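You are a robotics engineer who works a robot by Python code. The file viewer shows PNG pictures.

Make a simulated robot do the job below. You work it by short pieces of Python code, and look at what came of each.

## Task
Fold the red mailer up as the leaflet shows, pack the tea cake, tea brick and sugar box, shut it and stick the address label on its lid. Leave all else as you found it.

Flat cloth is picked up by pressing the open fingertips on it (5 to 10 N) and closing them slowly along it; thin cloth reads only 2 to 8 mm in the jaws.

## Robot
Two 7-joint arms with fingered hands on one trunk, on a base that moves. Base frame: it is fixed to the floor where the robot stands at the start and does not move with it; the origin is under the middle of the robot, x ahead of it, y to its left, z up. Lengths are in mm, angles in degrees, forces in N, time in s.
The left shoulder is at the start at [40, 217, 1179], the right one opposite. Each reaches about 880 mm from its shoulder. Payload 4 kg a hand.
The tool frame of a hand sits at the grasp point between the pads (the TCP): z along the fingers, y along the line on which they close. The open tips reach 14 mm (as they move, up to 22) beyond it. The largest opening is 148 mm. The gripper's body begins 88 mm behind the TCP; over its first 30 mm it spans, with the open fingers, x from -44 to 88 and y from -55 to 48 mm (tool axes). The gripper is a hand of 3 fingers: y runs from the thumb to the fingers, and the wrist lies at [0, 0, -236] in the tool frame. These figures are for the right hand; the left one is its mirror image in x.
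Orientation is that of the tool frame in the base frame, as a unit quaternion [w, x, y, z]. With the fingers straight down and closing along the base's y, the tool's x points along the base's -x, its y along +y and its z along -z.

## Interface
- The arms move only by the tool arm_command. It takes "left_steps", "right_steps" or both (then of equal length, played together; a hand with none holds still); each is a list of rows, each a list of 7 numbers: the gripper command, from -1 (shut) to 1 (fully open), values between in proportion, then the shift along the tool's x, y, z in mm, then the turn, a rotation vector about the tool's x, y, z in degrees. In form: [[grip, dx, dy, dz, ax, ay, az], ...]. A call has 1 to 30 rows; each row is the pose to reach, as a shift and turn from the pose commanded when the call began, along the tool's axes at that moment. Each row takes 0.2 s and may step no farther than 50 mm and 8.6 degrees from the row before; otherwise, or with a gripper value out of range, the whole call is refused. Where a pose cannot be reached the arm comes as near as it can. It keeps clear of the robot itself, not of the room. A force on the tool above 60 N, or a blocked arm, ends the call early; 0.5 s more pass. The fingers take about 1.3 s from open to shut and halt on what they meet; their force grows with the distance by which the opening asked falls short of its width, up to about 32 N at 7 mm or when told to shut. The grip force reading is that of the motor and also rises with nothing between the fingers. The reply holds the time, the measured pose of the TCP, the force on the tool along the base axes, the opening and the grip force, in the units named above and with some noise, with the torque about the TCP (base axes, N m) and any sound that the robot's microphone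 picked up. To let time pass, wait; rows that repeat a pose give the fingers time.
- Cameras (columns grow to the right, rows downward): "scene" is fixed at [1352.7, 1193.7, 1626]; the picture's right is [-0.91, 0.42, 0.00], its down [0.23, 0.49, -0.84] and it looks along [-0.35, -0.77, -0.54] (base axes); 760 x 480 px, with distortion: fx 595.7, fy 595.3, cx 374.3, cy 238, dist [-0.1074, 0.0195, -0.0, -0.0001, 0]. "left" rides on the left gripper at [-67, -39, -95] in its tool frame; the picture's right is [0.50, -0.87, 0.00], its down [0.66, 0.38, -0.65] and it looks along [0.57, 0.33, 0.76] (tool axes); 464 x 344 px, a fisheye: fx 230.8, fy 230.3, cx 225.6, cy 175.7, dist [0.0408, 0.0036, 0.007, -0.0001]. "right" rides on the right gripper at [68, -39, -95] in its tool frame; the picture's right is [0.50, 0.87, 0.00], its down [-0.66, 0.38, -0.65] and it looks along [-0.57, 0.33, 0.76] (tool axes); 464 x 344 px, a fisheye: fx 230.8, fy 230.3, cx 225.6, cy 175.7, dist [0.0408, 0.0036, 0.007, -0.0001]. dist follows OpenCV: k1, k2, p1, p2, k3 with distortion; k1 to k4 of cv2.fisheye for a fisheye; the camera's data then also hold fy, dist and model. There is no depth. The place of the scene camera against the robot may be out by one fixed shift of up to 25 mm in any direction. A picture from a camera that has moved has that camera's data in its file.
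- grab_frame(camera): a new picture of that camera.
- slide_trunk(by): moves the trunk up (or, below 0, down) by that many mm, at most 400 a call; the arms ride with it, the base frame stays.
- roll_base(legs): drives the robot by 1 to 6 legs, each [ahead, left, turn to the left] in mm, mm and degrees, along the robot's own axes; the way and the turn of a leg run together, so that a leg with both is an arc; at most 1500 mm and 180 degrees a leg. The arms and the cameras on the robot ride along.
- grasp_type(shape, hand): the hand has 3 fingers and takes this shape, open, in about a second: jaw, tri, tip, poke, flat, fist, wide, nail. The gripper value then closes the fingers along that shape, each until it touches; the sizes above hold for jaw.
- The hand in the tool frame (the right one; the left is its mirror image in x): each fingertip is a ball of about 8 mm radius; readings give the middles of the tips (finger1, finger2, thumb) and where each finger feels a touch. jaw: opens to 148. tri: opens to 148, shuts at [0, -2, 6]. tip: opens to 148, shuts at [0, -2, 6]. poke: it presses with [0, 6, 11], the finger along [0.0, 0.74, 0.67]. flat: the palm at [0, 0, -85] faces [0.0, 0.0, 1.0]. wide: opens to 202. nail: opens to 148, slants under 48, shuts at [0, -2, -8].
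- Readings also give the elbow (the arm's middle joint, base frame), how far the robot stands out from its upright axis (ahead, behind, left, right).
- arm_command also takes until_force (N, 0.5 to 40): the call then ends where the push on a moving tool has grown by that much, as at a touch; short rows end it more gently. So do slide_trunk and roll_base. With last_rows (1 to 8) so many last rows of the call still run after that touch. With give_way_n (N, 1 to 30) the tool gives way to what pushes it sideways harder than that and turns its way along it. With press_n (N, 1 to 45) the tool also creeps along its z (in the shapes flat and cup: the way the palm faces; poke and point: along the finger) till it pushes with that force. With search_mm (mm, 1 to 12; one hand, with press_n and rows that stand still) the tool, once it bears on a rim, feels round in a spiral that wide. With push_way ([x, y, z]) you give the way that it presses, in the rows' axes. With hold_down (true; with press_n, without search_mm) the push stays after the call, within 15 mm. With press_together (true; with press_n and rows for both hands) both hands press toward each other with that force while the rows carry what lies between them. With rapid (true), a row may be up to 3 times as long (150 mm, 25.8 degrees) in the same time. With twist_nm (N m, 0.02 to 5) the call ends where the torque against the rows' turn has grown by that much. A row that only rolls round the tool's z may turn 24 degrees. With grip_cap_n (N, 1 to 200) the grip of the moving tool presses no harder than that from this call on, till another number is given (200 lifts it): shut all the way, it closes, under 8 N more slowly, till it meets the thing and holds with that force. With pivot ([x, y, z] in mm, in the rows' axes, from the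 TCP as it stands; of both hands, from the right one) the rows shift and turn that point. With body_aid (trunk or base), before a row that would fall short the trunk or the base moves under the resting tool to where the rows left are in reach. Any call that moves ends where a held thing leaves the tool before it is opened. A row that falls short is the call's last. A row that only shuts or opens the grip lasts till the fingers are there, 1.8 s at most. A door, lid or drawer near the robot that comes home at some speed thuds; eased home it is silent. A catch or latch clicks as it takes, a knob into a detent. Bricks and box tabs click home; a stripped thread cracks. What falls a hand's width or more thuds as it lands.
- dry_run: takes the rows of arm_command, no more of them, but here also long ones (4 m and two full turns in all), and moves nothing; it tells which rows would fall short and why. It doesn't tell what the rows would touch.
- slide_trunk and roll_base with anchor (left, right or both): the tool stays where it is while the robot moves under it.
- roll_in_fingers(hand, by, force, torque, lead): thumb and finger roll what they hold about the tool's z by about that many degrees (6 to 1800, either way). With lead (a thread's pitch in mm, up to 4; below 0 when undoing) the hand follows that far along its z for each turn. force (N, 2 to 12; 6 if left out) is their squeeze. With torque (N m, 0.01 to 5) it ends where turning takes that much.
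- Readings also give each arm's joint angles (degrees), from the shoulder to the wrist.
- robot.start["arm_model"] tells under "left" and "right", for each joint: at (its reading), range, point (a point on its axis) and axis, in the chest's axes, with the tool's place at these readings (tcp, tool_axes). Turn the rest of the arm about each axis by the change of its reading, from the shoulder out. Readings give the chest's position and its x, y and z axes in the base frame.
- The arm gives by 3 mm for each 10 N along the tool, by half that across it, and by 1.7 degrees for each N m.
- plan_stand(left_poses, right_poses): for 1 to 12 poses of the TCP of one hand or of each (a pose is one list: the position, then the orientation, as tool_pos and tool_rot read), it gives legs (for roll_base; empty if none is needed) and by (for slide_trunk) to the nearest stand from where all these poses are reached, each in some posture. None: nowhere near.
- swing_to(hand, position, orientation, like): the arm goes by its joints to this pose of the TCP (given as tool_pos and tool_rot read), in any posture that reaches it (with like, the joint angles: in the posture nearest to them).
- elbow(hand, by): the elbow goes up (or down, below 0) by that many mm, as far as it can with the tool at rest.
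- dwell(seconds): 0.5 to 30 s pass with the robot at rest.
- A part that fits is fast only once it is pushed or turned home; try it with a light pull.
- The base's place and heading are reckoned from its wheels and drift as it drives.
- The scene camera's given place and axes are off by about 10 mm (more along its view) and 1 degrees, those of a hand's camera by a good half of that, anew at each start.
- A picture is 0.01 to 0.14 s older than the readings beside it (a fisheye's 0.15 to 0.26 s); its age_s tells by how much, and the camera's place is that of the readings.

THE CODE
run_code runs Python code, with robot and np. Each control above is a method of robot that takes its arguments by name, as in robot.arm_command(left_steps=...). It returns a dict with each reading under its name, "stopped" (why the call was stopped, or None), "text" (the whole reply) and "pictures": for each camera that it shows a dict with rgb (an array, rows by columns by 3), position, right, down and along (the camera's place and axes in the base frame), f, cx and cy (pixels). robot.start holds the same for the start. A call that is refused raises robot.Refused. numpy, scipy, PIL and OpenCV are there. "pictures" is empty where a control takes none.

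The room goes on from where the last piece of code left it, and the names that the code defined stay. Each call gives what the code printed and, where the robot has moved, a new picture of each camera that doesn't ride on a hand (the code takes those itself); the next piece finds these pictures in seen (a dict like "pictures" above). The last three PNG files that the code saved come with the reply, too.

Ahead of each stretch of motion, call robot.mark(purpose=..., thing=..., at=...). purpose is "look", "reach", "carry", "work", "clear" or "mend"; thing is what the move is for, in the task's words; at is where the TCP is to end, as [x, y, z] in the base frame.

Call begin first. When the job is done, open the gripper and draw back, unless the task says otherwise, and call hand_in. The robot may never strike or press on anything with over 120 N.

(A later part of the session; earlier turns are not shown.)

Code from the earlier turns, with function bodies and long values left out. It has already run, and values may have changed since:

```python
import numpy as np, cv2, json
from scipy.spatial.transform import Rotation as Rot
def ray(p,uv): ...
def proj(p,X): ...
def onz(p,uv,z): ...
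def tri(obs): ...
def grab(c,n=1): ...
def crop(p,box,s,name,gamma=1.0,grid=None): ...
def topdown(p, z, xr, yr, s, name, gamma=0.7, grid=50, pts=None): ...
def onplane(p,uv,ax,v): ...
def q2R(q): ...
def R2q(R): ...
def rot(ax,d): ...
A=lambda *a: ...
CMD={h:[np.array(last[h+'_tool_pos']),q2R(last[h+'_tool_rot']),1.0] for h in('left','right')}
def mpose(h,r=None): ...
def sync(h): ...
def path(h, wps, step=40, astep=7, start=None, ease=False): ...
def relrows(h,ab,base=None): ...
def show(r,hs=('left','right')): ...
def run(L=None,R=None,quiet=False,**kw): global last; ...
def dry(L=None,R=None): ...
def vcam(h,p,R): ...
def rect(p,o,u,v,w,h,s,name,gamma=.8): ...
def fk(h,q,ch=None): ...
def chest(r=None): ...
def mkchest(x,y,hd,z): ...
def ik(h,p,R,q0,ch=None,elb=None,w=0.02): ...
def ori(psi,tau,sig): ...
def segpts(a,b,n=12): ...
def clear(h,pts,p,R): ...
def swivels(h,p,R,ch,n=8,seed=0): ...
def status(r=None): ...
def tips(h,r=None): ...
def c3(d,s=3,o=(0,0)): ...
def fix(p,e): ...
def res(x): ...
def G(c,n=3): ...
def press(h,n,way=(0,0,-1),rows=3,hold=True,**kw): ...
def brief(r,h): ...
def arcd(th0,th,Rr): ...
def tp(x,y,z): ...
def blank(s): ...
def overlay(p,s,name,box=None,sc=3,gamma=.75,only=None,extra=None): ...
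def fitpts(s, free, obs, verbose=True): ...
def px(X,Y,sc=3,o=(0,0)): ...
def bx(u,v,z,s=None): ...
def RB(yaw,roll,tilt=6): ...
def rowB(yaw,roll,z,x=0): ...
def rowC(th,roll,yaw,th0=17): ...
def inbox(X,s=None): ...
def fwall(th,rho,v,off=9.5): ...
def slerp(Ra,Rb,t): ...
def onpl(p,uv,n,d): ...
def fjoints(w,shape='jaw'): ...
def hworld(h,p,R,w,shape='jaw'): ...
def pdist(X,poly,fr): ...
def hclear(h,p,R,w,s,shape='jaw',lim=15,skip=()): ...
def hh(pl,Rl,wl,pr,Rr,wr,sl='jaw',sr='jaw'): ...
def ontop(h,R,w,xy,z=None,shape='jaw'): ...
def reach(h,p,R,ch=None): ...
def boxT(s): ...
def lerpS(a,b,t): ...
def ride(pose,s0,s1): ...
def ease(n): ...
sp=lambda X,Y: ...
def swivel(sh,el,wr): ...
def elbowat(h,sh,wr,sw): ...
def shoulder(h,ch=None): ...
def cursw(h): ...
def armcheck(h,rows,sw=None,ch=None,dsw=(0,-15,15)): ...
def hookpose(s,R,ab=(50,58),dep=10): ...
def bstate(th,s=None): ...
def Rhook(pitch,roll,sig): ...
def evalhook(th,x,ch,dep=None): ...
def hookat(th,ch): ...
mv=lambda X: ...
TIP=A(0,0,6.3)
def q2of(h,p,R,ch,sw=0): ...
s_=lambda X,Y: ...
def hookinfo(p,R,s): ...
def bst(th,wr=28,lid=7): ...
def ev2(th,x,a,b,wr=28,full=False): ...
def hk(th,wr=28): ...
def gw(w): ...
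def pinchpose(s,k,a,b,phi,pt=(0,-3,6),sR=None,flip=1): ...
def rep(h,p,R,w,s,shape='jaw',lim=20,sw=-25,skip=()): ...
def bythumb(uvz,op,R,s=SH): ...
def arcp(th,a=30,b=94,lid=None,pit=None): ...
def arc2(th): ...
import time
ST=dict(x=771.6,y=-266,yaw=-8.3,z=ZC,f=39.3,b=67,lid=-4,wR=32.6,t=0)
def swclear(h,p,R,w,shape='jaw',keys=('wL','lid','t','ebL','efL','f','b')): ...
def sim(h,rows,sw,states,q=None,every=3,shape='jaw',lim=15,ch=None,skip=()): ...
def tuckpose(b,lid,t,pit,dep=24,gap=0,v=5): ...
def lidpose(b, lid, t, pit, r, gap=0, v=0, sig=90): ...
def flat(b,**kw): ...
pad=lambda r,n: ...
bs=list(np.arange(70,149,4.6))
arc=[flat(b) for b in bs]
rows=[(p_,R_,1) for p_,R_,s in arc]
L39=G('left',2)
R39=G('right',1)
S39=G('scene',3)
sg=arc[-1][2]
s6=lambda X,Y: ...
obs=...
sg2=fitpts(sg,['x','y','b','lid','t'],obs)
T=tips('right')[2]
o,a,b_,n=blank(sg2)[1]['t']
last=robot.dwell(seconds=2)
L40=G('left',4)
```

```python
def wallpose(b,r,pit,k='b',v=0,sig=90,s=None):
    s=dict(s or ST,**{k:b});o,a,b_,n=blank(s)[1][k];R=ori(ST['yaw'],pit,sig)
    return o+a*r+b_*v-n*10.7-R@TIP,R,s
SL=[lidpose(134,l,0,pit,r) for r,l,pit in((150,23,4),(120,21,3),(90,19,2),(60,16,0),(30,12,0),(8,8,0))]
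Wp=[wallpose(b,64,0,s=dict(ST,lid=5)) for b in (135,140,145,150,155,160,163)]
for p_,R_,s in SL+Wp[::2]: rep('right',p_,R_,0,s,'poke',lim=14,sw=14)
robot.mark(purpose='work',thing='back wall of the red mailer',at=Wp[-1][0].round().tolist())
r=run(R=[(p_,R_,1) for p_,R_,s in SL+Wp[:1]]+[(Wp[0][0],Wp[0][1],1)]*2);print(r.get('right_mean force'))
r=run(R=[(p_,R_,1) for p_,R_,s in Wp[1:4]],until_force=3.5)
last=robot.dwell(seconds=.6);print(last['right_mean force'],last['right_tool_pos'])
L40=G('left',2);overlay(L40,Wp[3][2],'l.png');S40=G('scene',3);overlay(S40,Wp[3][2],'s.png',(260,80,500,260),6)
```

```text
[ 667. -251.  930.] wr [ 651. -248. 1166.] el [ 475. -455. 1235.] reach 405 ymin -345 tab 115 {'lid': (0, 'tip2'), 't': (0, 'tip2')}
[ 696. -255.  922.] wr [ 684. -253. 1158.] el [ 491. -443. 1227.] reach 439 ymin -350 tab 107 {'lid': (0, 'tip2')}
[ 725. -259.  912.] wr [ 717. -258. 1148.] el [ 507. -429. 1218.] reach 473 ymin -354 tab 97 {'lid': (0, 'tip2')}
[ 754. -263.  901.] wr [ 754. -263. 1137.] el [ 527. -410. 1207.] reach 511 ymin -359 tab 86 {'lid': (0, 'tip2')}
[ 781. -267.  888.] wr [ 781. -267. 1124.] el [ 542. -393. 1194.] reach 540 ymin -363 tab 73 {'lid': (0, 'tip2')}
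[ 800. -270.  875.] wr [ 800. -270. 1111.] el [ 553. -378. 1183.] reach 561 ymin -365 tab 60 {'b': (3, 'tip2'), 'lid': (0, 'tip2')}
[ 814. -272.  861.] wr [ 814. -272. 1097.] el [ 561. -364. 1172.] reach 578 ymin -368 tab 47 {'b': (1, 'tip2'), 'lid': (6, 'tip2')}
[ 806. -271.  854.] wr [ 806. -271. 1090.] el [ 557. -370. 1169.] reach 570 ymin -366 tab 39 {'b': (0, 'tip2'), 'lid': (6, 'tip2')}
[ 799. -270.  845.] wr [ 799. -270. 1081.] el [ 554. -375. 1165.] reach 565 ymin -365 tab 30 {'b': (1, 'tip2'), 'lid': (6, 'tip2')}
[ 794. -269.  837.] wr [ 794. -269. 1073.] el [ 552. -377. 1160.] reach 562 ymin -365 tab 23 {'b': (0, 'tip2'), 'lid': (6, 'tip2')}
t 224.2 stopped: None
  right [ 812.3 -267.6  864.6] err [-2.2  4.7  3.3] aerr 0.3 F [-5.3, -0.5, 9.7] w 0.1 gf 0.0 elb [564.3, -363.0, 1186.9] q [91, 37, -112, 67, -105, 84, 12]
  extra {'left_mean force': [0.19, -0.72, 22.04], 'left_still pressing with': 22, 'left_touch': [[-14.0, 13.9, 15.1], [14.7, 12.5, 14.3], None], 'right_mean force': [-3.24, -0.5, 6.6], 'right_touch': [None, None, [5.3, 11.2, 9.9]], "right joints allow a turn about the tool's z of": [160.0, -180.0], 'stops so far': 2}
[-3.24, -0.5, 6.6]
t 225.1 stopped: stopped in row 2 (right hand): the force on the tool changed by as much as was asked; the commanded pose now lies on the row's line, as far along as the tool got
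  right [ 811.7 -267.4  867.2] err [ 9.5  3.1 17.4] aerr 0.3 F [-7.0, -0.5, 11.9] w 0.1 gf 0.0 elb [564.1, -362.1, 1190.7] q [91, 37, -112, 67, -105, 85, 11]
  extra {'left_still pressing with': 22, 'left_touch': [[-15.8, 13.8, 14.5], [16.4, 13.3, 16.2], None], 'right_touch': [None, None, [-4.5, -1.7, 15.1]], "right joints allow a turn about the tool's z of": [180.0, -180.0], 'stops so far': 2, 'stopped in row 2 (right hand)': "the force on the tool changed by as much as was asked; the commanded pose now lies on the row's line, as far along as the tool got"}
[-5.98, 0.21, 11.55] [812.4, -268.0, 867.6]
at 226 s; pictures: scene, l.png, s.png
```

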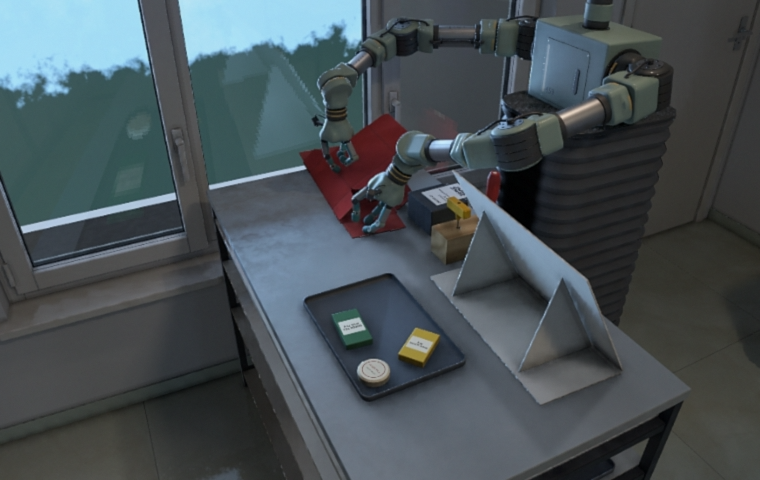

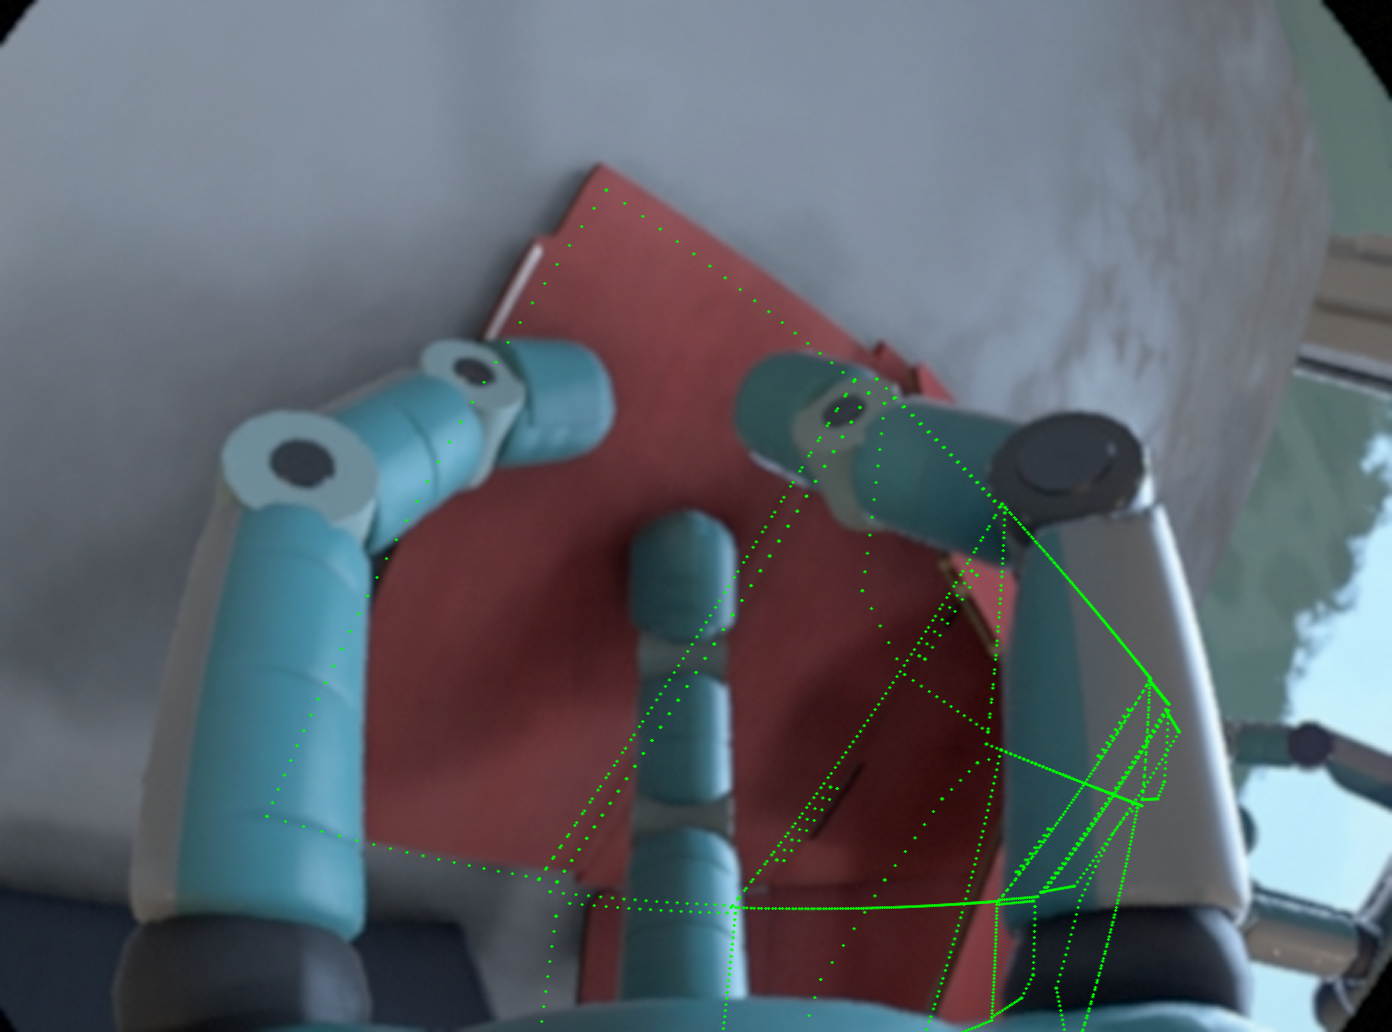

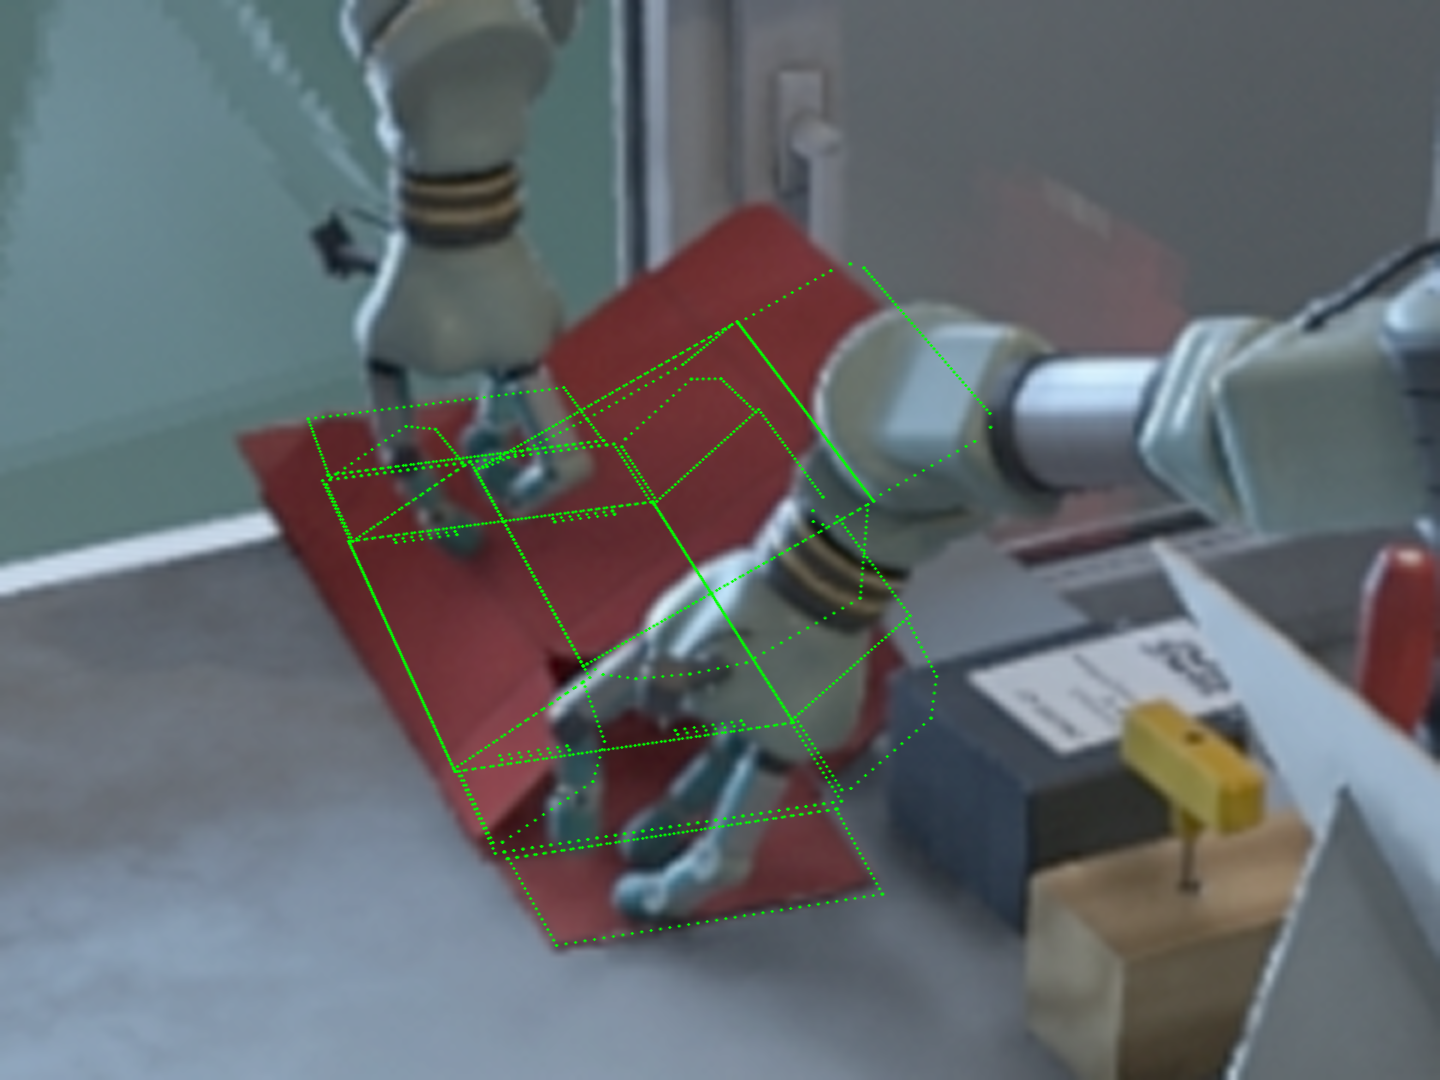

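```python
obs=[(L40,'iL',2,px(600,164)),(L40,'sL',2,px(880,344)),(L40,'slotLf',(-42,116.5),px(838,801)),(L40,'ebL',3,px(946,565)),(L40,'iL',('e',2),px(480,863)) if 0 else (L40,'iL',('e',0),px(480,863)),
(S40,'iR',2,s6(237,437)),(S40,'iL',2,s6(556,950)),(S40,'lid',3,s6(546,654)),(S40,'lid',1,s6(640,275)),(S40,'t',('e',3),s6(830,262))]
sg2=fitpts(dict(sg,b=136,lid=12,t=0),['x','y','yaw','b','lid'],obs)
overlay(L40,sg2,'l.png');overlay(S40,sg2,'s.png',(260,80,500,260),6)
T=tips('right')[2];o,a,b_,n=blank(sg2)[1]['b'];Fm=np.array(last['right_mean force']);print((T-o)@a,(T-o)@n,Fm@a,-Fm@n,np.cross(T-o,-Fm)@b_/1000)
```

```text
{'x': 791.6, 'y': -270.2, 'yaw': -4.5, 'b': 133.8, 'lid': 15.8} res [-0.5  2.9  0.7  0.9 -1.  -1.5 -1.8 -7.7 -3.8  0.4 -1.2 -0.4 -0.1 -3.2 -2.1  0.3 -0.5 -0.7]
81.37434054652718 0.7360061885826507 12.472033060240284 3.68624372055829 -0.3091451453707519
at 226 s; pictures: l.png, s.png
```

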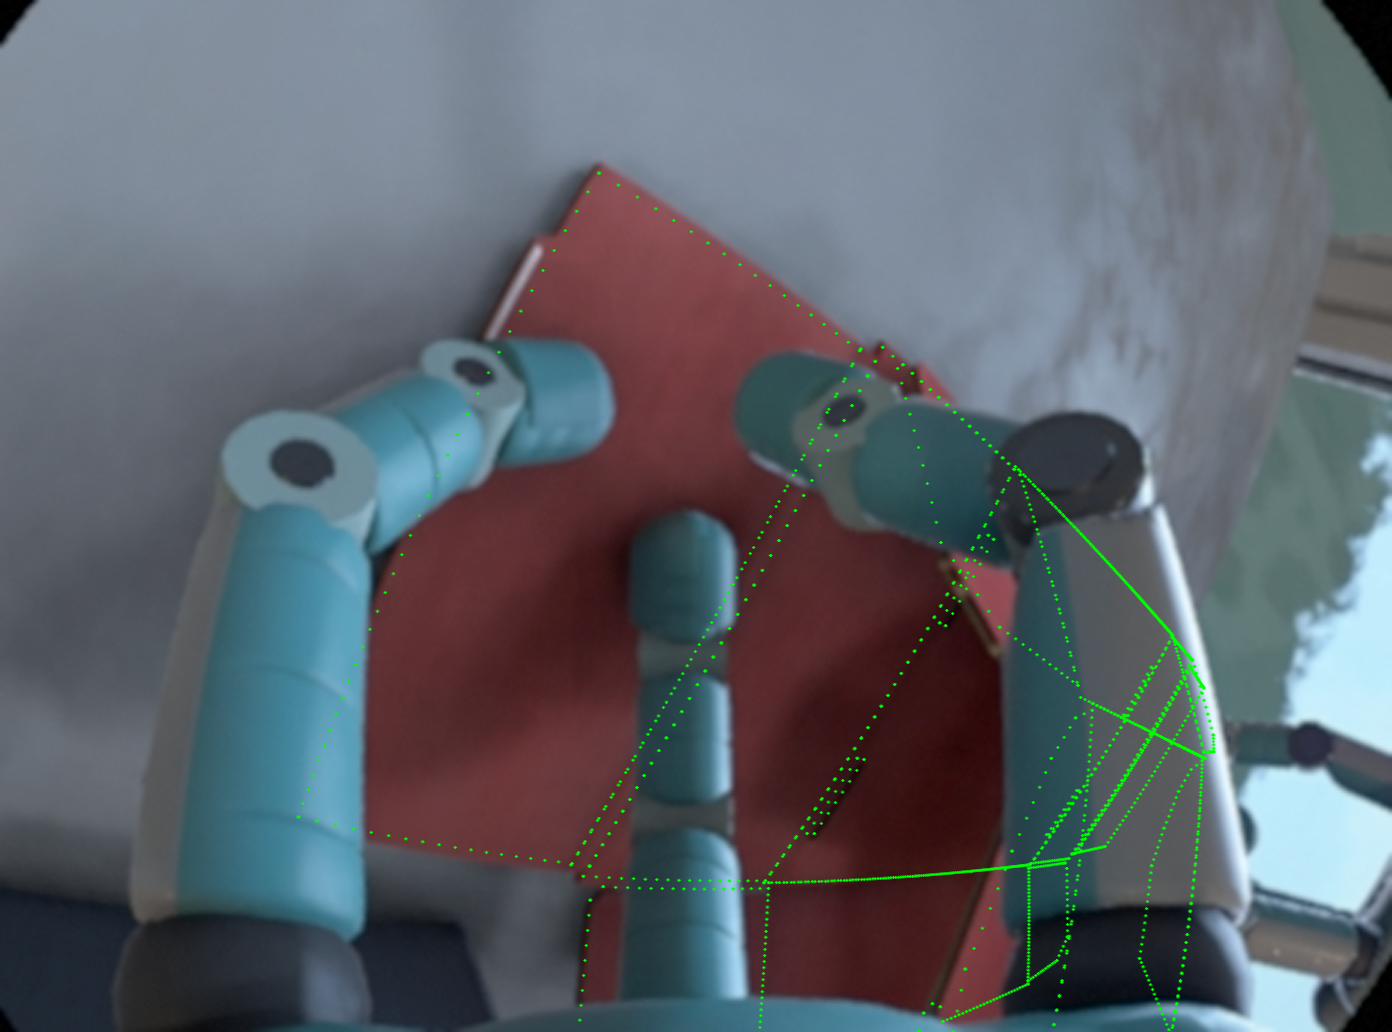

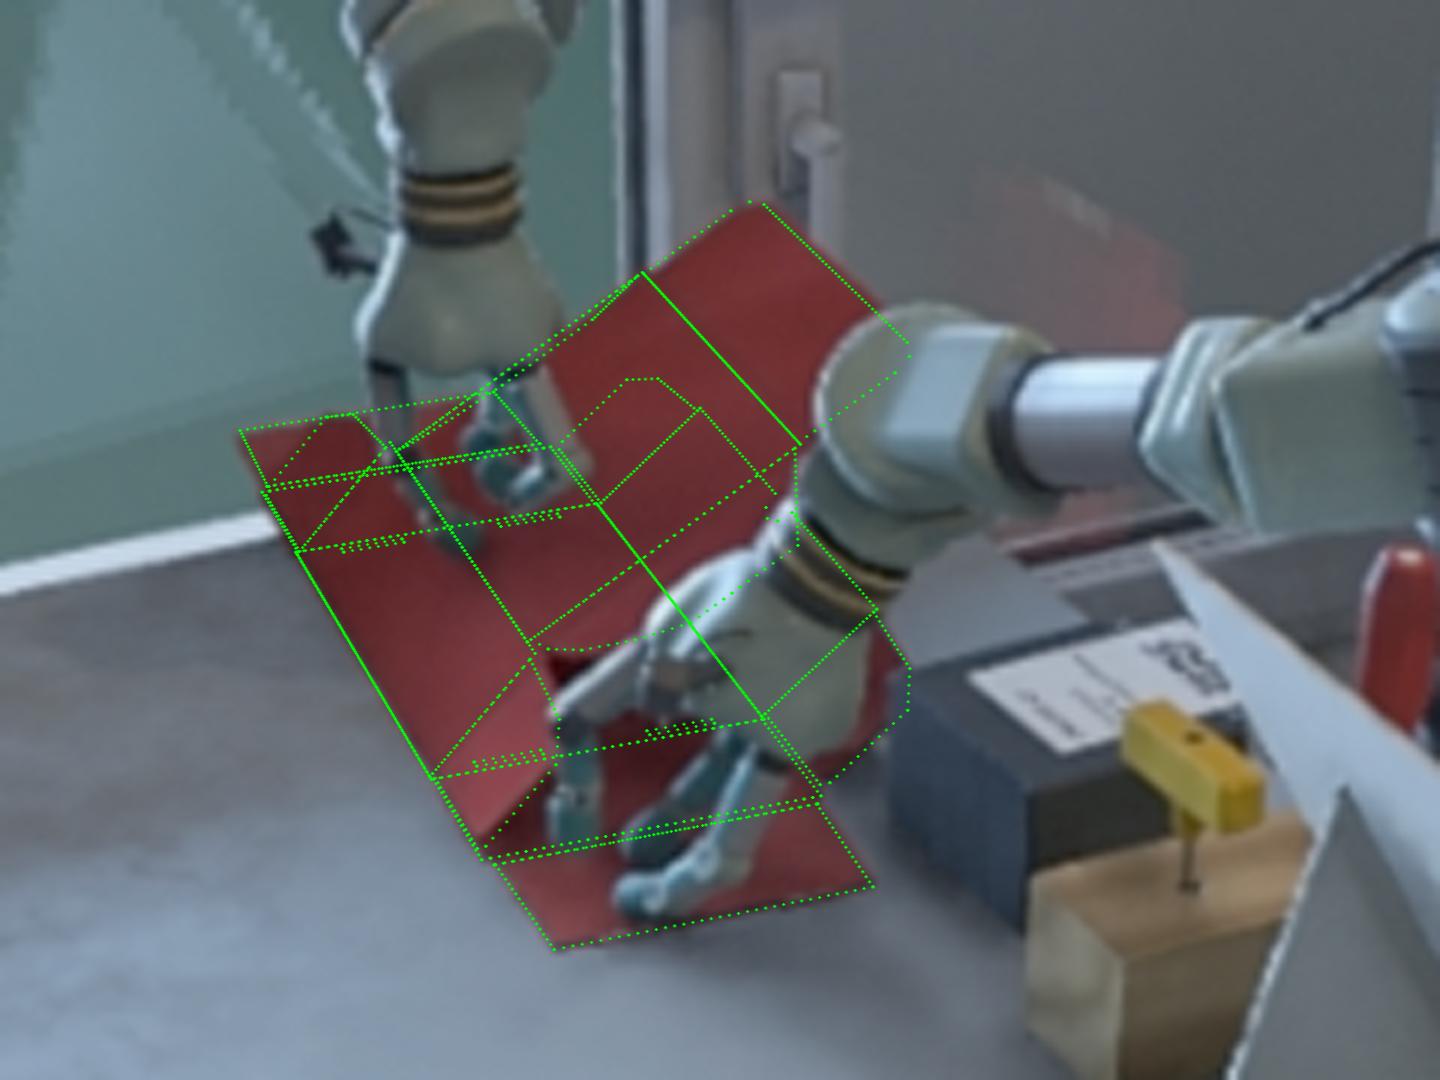

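```python
ST.update(x=790.5,y=-269.5,yaw=-4.5)
def arcstep(h,o,ax,deg,dr=0,n=1):
    p,R,g=CMD[h];T=p+R@TIP;d=T-o;d_=d-ax*(d@ax);out=[]
    for i in range(1,n+1):
        dd=Rot.from_rotvec(ax*np.radians(deg*i/n)).apply(d+d_/np.linalg.norm(d_)*dr*min(1,2*i/n));out.append((o+dd-R@TIP,R,g))
    return out
o,a,b_,n=blank(ST)[1]['b'];ax=-b_
robot.mark(purpose='work',thing='back wall of the red mailer',at=[795,-266,845])
for deg,dr in((3,3.5),(3,0),(3,0)):
    rows=arcstep('right',o,ax,deg,dr);r=run(R=rows*4,quiet=True)
    T=tips('right')[2];Fm=np.array(r['right_mean force']);d=T-o;d-=b_*(d@b_);e=d/np.linalg.norm(d)
    M=np.cross(T-o,-Fm)@ax/1000
    print(T,'r %.1f ang %.1f'%(np.linalg.norm(d),np.degrees(np.arctan2(d[2],d@rot('z',ST['yaw'])[:,0]))),Fm,'radial %.1f M %.2f'%(Fm@e,M),r['right_touch'])
    if M>.5: break
L41=G('left',2);overlay(L41,dict(ST,b=142,lid=14),'l.png')
```

```text
[ 812.7 -268.6  856.5] r 80.2 ang 137.3 [-0.1  2.7  9.8] radial 6.9 M 0.56 [None, None, [-1.3, -2.3, 15.9]]
at 228 s; pictures: scene, l.png
```

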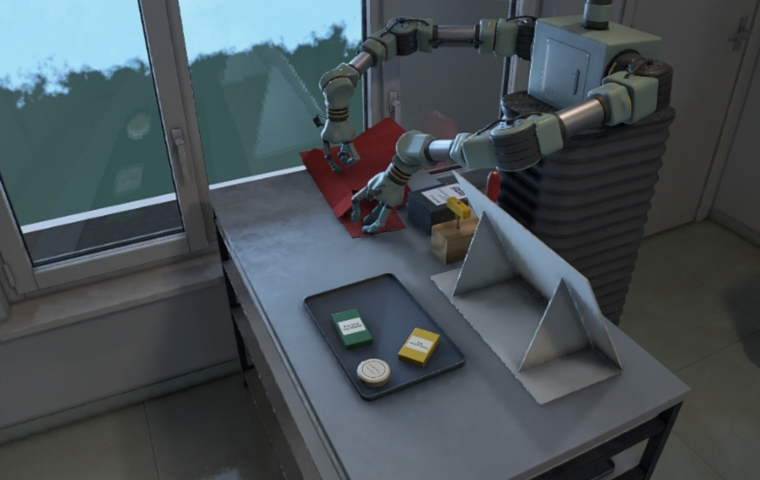

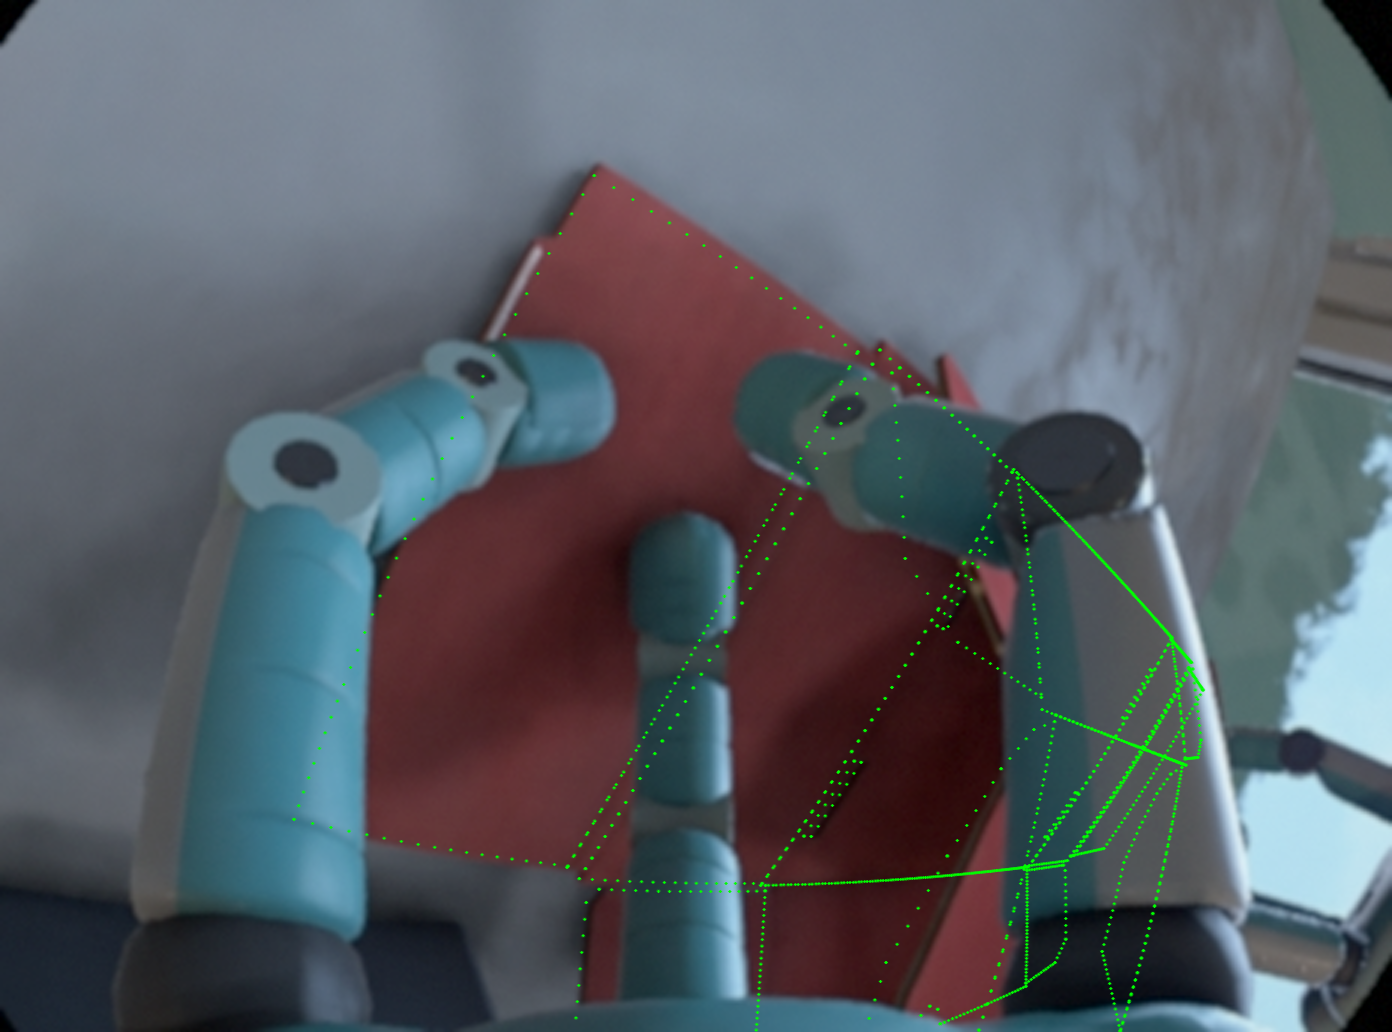

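```python
REL=[(137,13,12,0),(130,11,40,2),(123,10,75,5),(116,9,115,10),(109,8,155,16),(102,7,180,22),(95,6,194,26),(88,6,198,30),(82,5,200,32),(76,5,203,33),(70,4,208,34),(66,4,216,34)]
RL=[lidpose(b,l,0,pit,r) for b,l,r,pit in REL]
rows=path('right',[(p_,R_,1) for p_,R_,s in RL],step=45,astep=8)
print(len(rows))
sim('right',[(p_,R_,1) for p_,R_,s in RL],14,[s for p_,R_,s in RL],every=1,lim=12,shape='poke');
```

```text
13
0 [ 811. -271.  874.] 572 [89, 37, -107, 66, -109, 88, 6] 0.0 el [ 559. -367. 1183.] {'ymin': -436, 'disp': 224} {'b': (6, 'tip2'), 'lid': (0, 'tip2')}
1 [ 798. -270.  899.] 548 [92, 41, -107, 75, -111, 88, 11] 0.0 el [ 545. -387. 1200.] {'ymin': -456, 'disp': 227} {'lid': (0, 'tip2')}
2 [ 786. -269.  933.] 521 [98, 45, -109, 84, -112, 88, 16] 0.0 el [ 529. -405. 1223.] {'ymin': -474, 'disp': 238} {'lid': (0, 'tip2'), 't': (12, 'f0.0')}
3 [ 780. -269.  976.] 494 [104, 48, -111, 92, -113, 87, 21] 0.0 el [ 510. -420. 1251.] {'ymin': -489, 'disp': 259} {'lid': (-6, 'f1.1'), 't': (-9, 'f0.0')}
4 [ 784. -269. 1022.] 477 [111, 50, -113, 96, -114, 85, 25] 0.0 el [ 495. -427. 1279.] {'ymin': -497, 'disp': 287} {'lid': (0, 'tip2'), 't': (-9, 'f0.2')}
5 [ 804. -271. 1055.] 478 [115, 49, -114, 96, -115, 82, 27] 0.0 el [ 490. -426. 1294.] {'ymin': -495, 'disp': 311} {'t': (-6, 'tip0')}
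6 [ 835. -273. 1075.] 495 [115, 47, -114, 91, -115, 79, 25] 0.0 el [ 498. -417. 1300.] {'ymin': -486, 'disp': 330} {'t': (0, 'tip2')}
7 [ 867. -276. 1081.] 512 [114, 45, -113, 87, -116, 75, 25] 0.0 el [ 509. -407. 1296.] {'ymin': -477, 'disp': 340} {'t': (0, 'tip2')}
8 [ 899. -278. 1081.] 536 [111, 42, -111, 79, -115, 73, 23] 0.0 el [ 524. -393. 1289.] {'ymin': -462, 'disp': 350} {'t': (0, 'tip2')}
9 [ 927. -280. 1079.] 560 [108, 39, -110, 71, -113, 71, 19] 0.0 el [ 541. -375. 1282.] {'ymin': -445, 'disp': 359} {'t': (0, 'tip2')}
10 [ 961. -283. 1075.] 588 [105, 34, -108, 60, -110, 69, 13] 0.0 el [ 561. -350. 1271.] {'ymin': -420, 'disp': 371} {'t': (0, 'f2.2')}
11 [ 982. -285. 1075.] 609 [103, 30, -107, 50, -107, 68, 6] 0.0 el [ 576. -326. 1264.] {'ymin': -396, 'disp': 381} {'t': (0, 'f2.2')}
at 228 s; pictures: none, as the robot has not moved
```

```python
REL=[(138,13,14,0),(132,11,45,2),(126,10,85,4),(121,9,128,8),(116,8,168,13),(110,7,192,20),(103,7,198,25),(96,6,200,28),(89,6,201,30),(83,5,202,32),(77,5,204,33),(72,4,208,34)]
RL=[lidpose(b,l,0,pit,r) for b,l,r,pit in REL]
print([hclear('right',p_,R_,0,s,'poke',-1) for p_,R_,s in RL])
rows=path('right',[(p_,R_,1) for p_,R_,s in RL],step=32,astep=8)
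robot.mark(purpose='clear',thing='back wall of the red mailer',at=rows[-1][0].round().tolist())
r=run(R=rows);time.sleep(1)
L42=G('left',2);R42=G('right',2);S42=G('scene',3);sg=dict(ST,b=73,lid=4)
overlay(L42,sg,'l.png');overlay(R42,sg,'r.png');overlay(S42,sg,'s.png',(220,30,520,250),5)
```

```text
[{}, {}, {}, {'t': (-2, 'f0.0')}, {'t': (-10, 'f0.1')}, {'t': (-2, 'f1.1')}, {}, {}, {}, {}, {}, {}]
t 233.2 stopped: None
  right [ 952.4 -284.3 1073.5] err [ 1.7 -2.2 -4.7] aerr 0.4 F [-0.3, 0.7, -0.3] w 0.1 gf 0.1 elb [554.8, -368.3, 1261.8] q [104, 38, -103, 66, -118, 72, 15]
  extra {'left_still pressing with': 22, 'left_touch': [[-12.3, 12.0, 13.8], [13.1, 13.5, 13.8], None], "right joints allow a turn about the tool's z of": [180.0, -190.0], 'stops so far': 2}
at 233 s; pictures: scene, l.png, r.png, s.png
```

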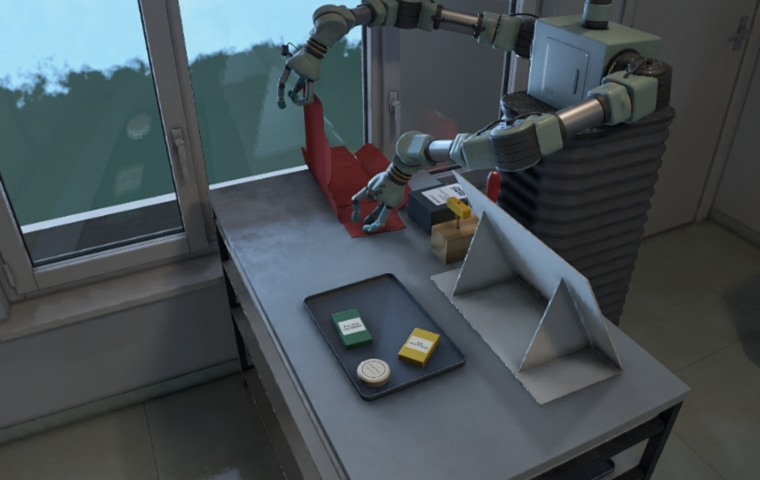

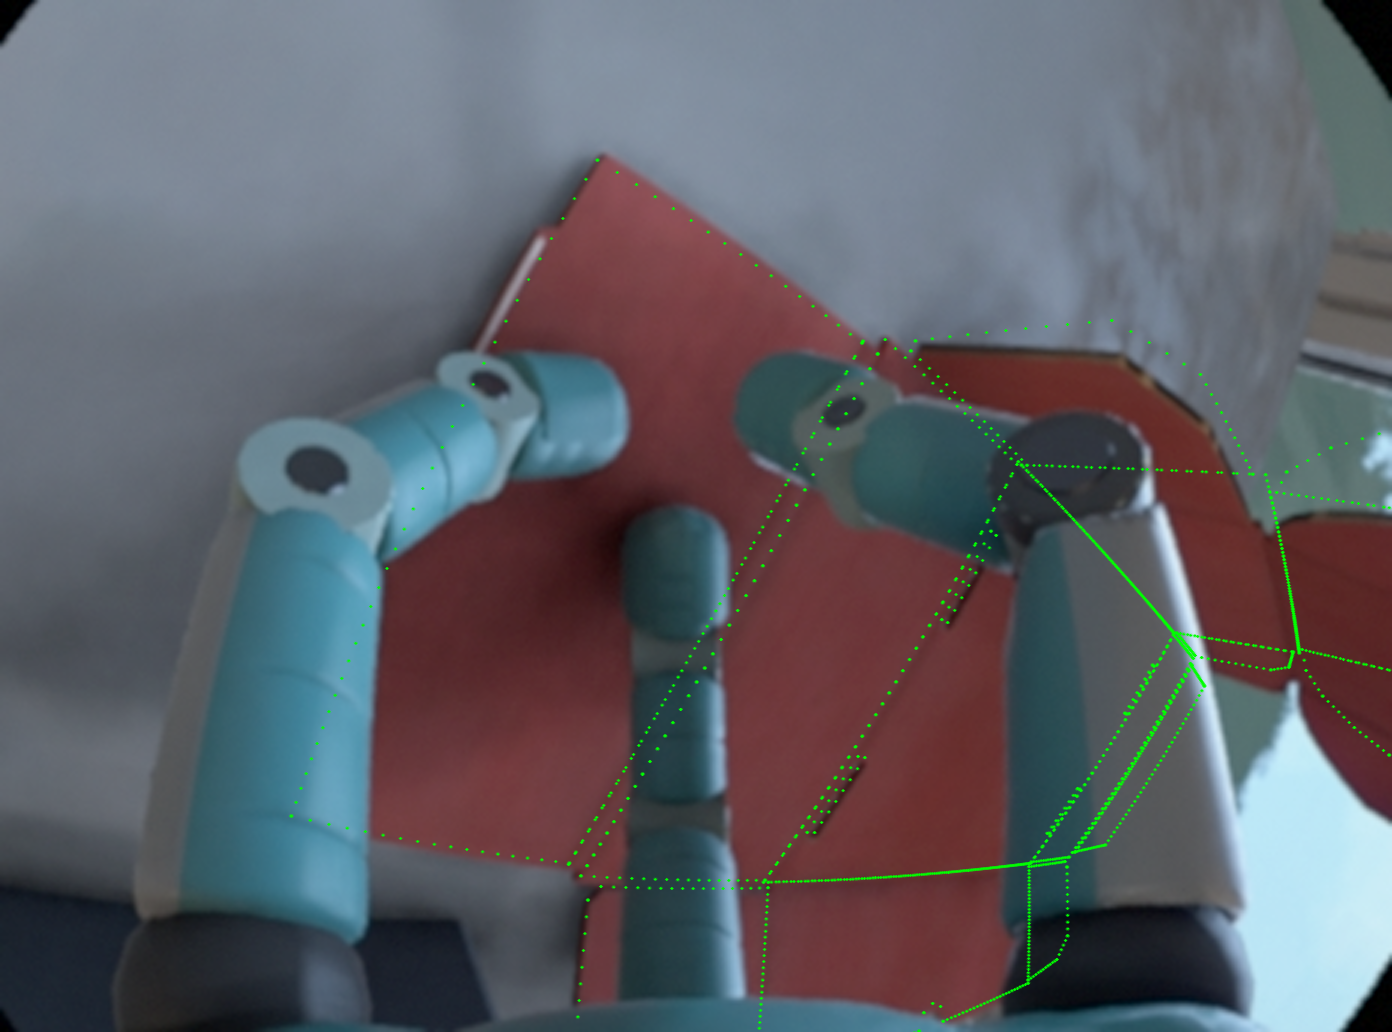

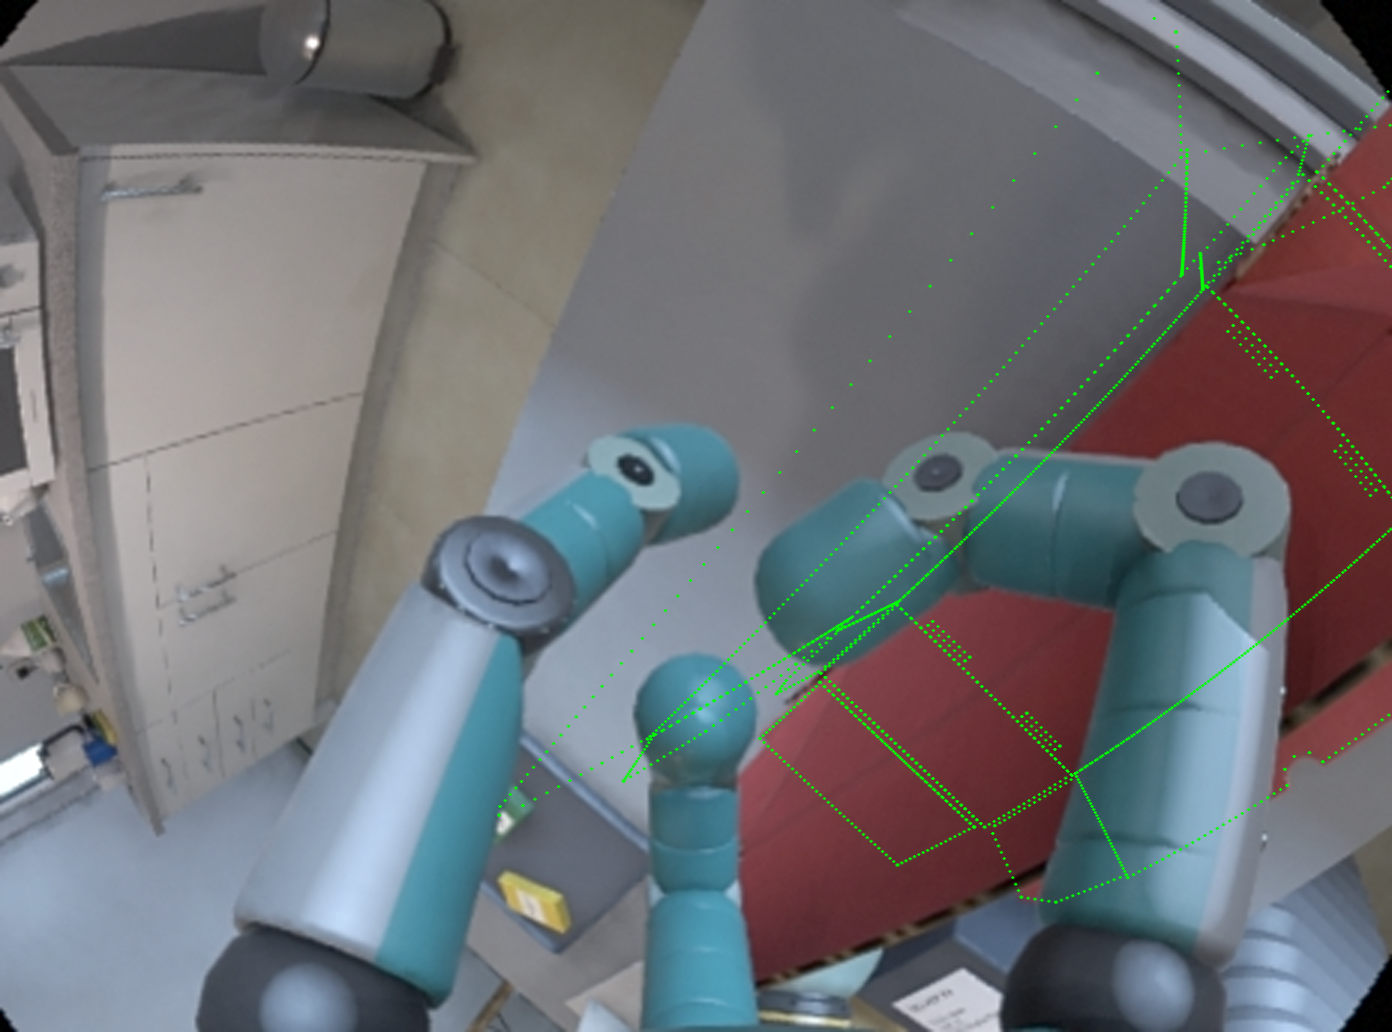

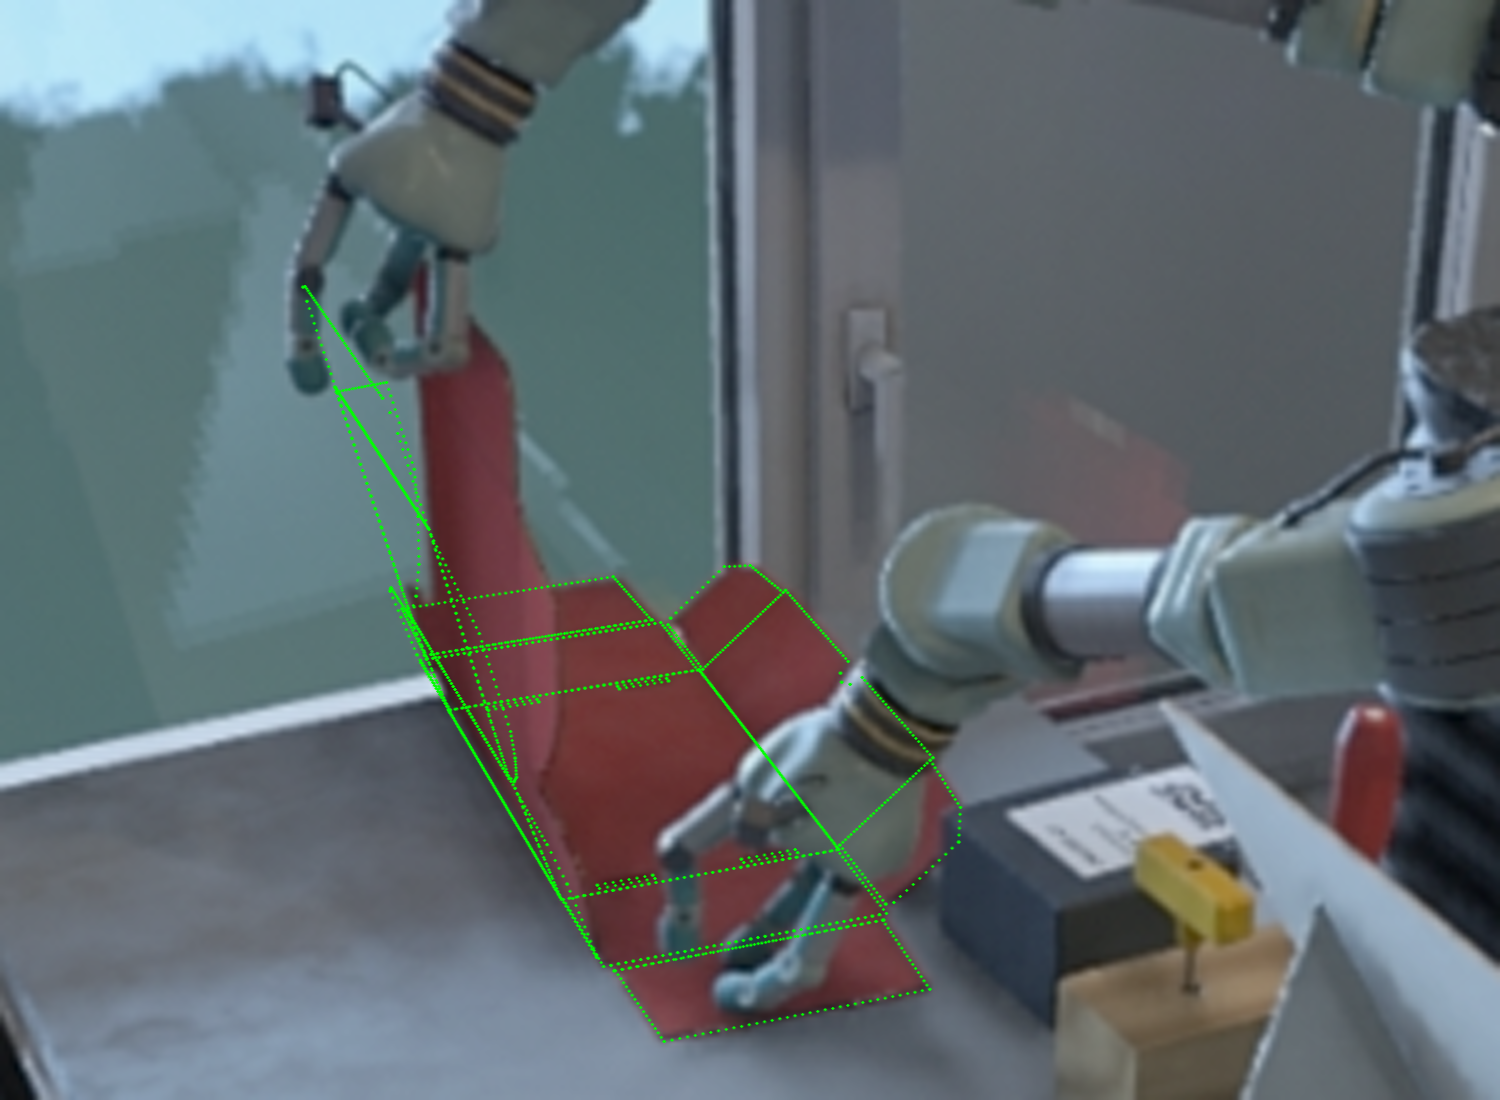

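```python
s5=lambda X,Y:px(X,Y,5,(220,30))
obs=[(L42,'iL',2,px(603,153)),(L42,'sL',2,px(884,338)),(L42,'slotLf',(-42,116.5),px(838,801)),(L42,'lid',3,px(1266,535)),(L42,'lid',0,px(1297,680)),(L42,'floor',('e',0),px(680,890)),
(R42,'t',('e',3),px(900,932)),(R42,'t',('e',3),px(1350,678)),(R42,'b',('e',3),px(1150,375)),(R42,'lid',('e',1),px(1320,430)) if 0 else (S42,'iL',2,s5(662,1040)),(S42,'iL',1,s5(930,990)),(S42,'lid',3,s5(540,790)),(S42,'t',('e',3),s5(490,343))]
sg2=fitpts(dict(ST,b=86,lid=5,t=0),['x','y','yaw','b','lid','t'],obs)
overlay(L42,sg2,'l.png');overlay(R42,sg2,'r.png');overlay(S42,sg2,'s.png',(220,30,520,250),5)
print(hclear('right',*mpose('right'),0,sg2,'poke',30))
```

```text
{'x': 785.9, 'y': -267.7, 'yaw': -5.8, 'b': 80.8, 'lid': 10.2, 't': -0.0} res [-0.2  0.1  0.4  1.  -3.3 -0.4 -2.1 -0.2 -3.2 -0.1 -1.8 -0.3  0.2  1.8 -0.2  0.3 -0.3  0.5 -1.9 -4.   0.5]
{'t': (10, 'f1.0')}
at 233 s; pictures: l.png, r.png, s.png
```

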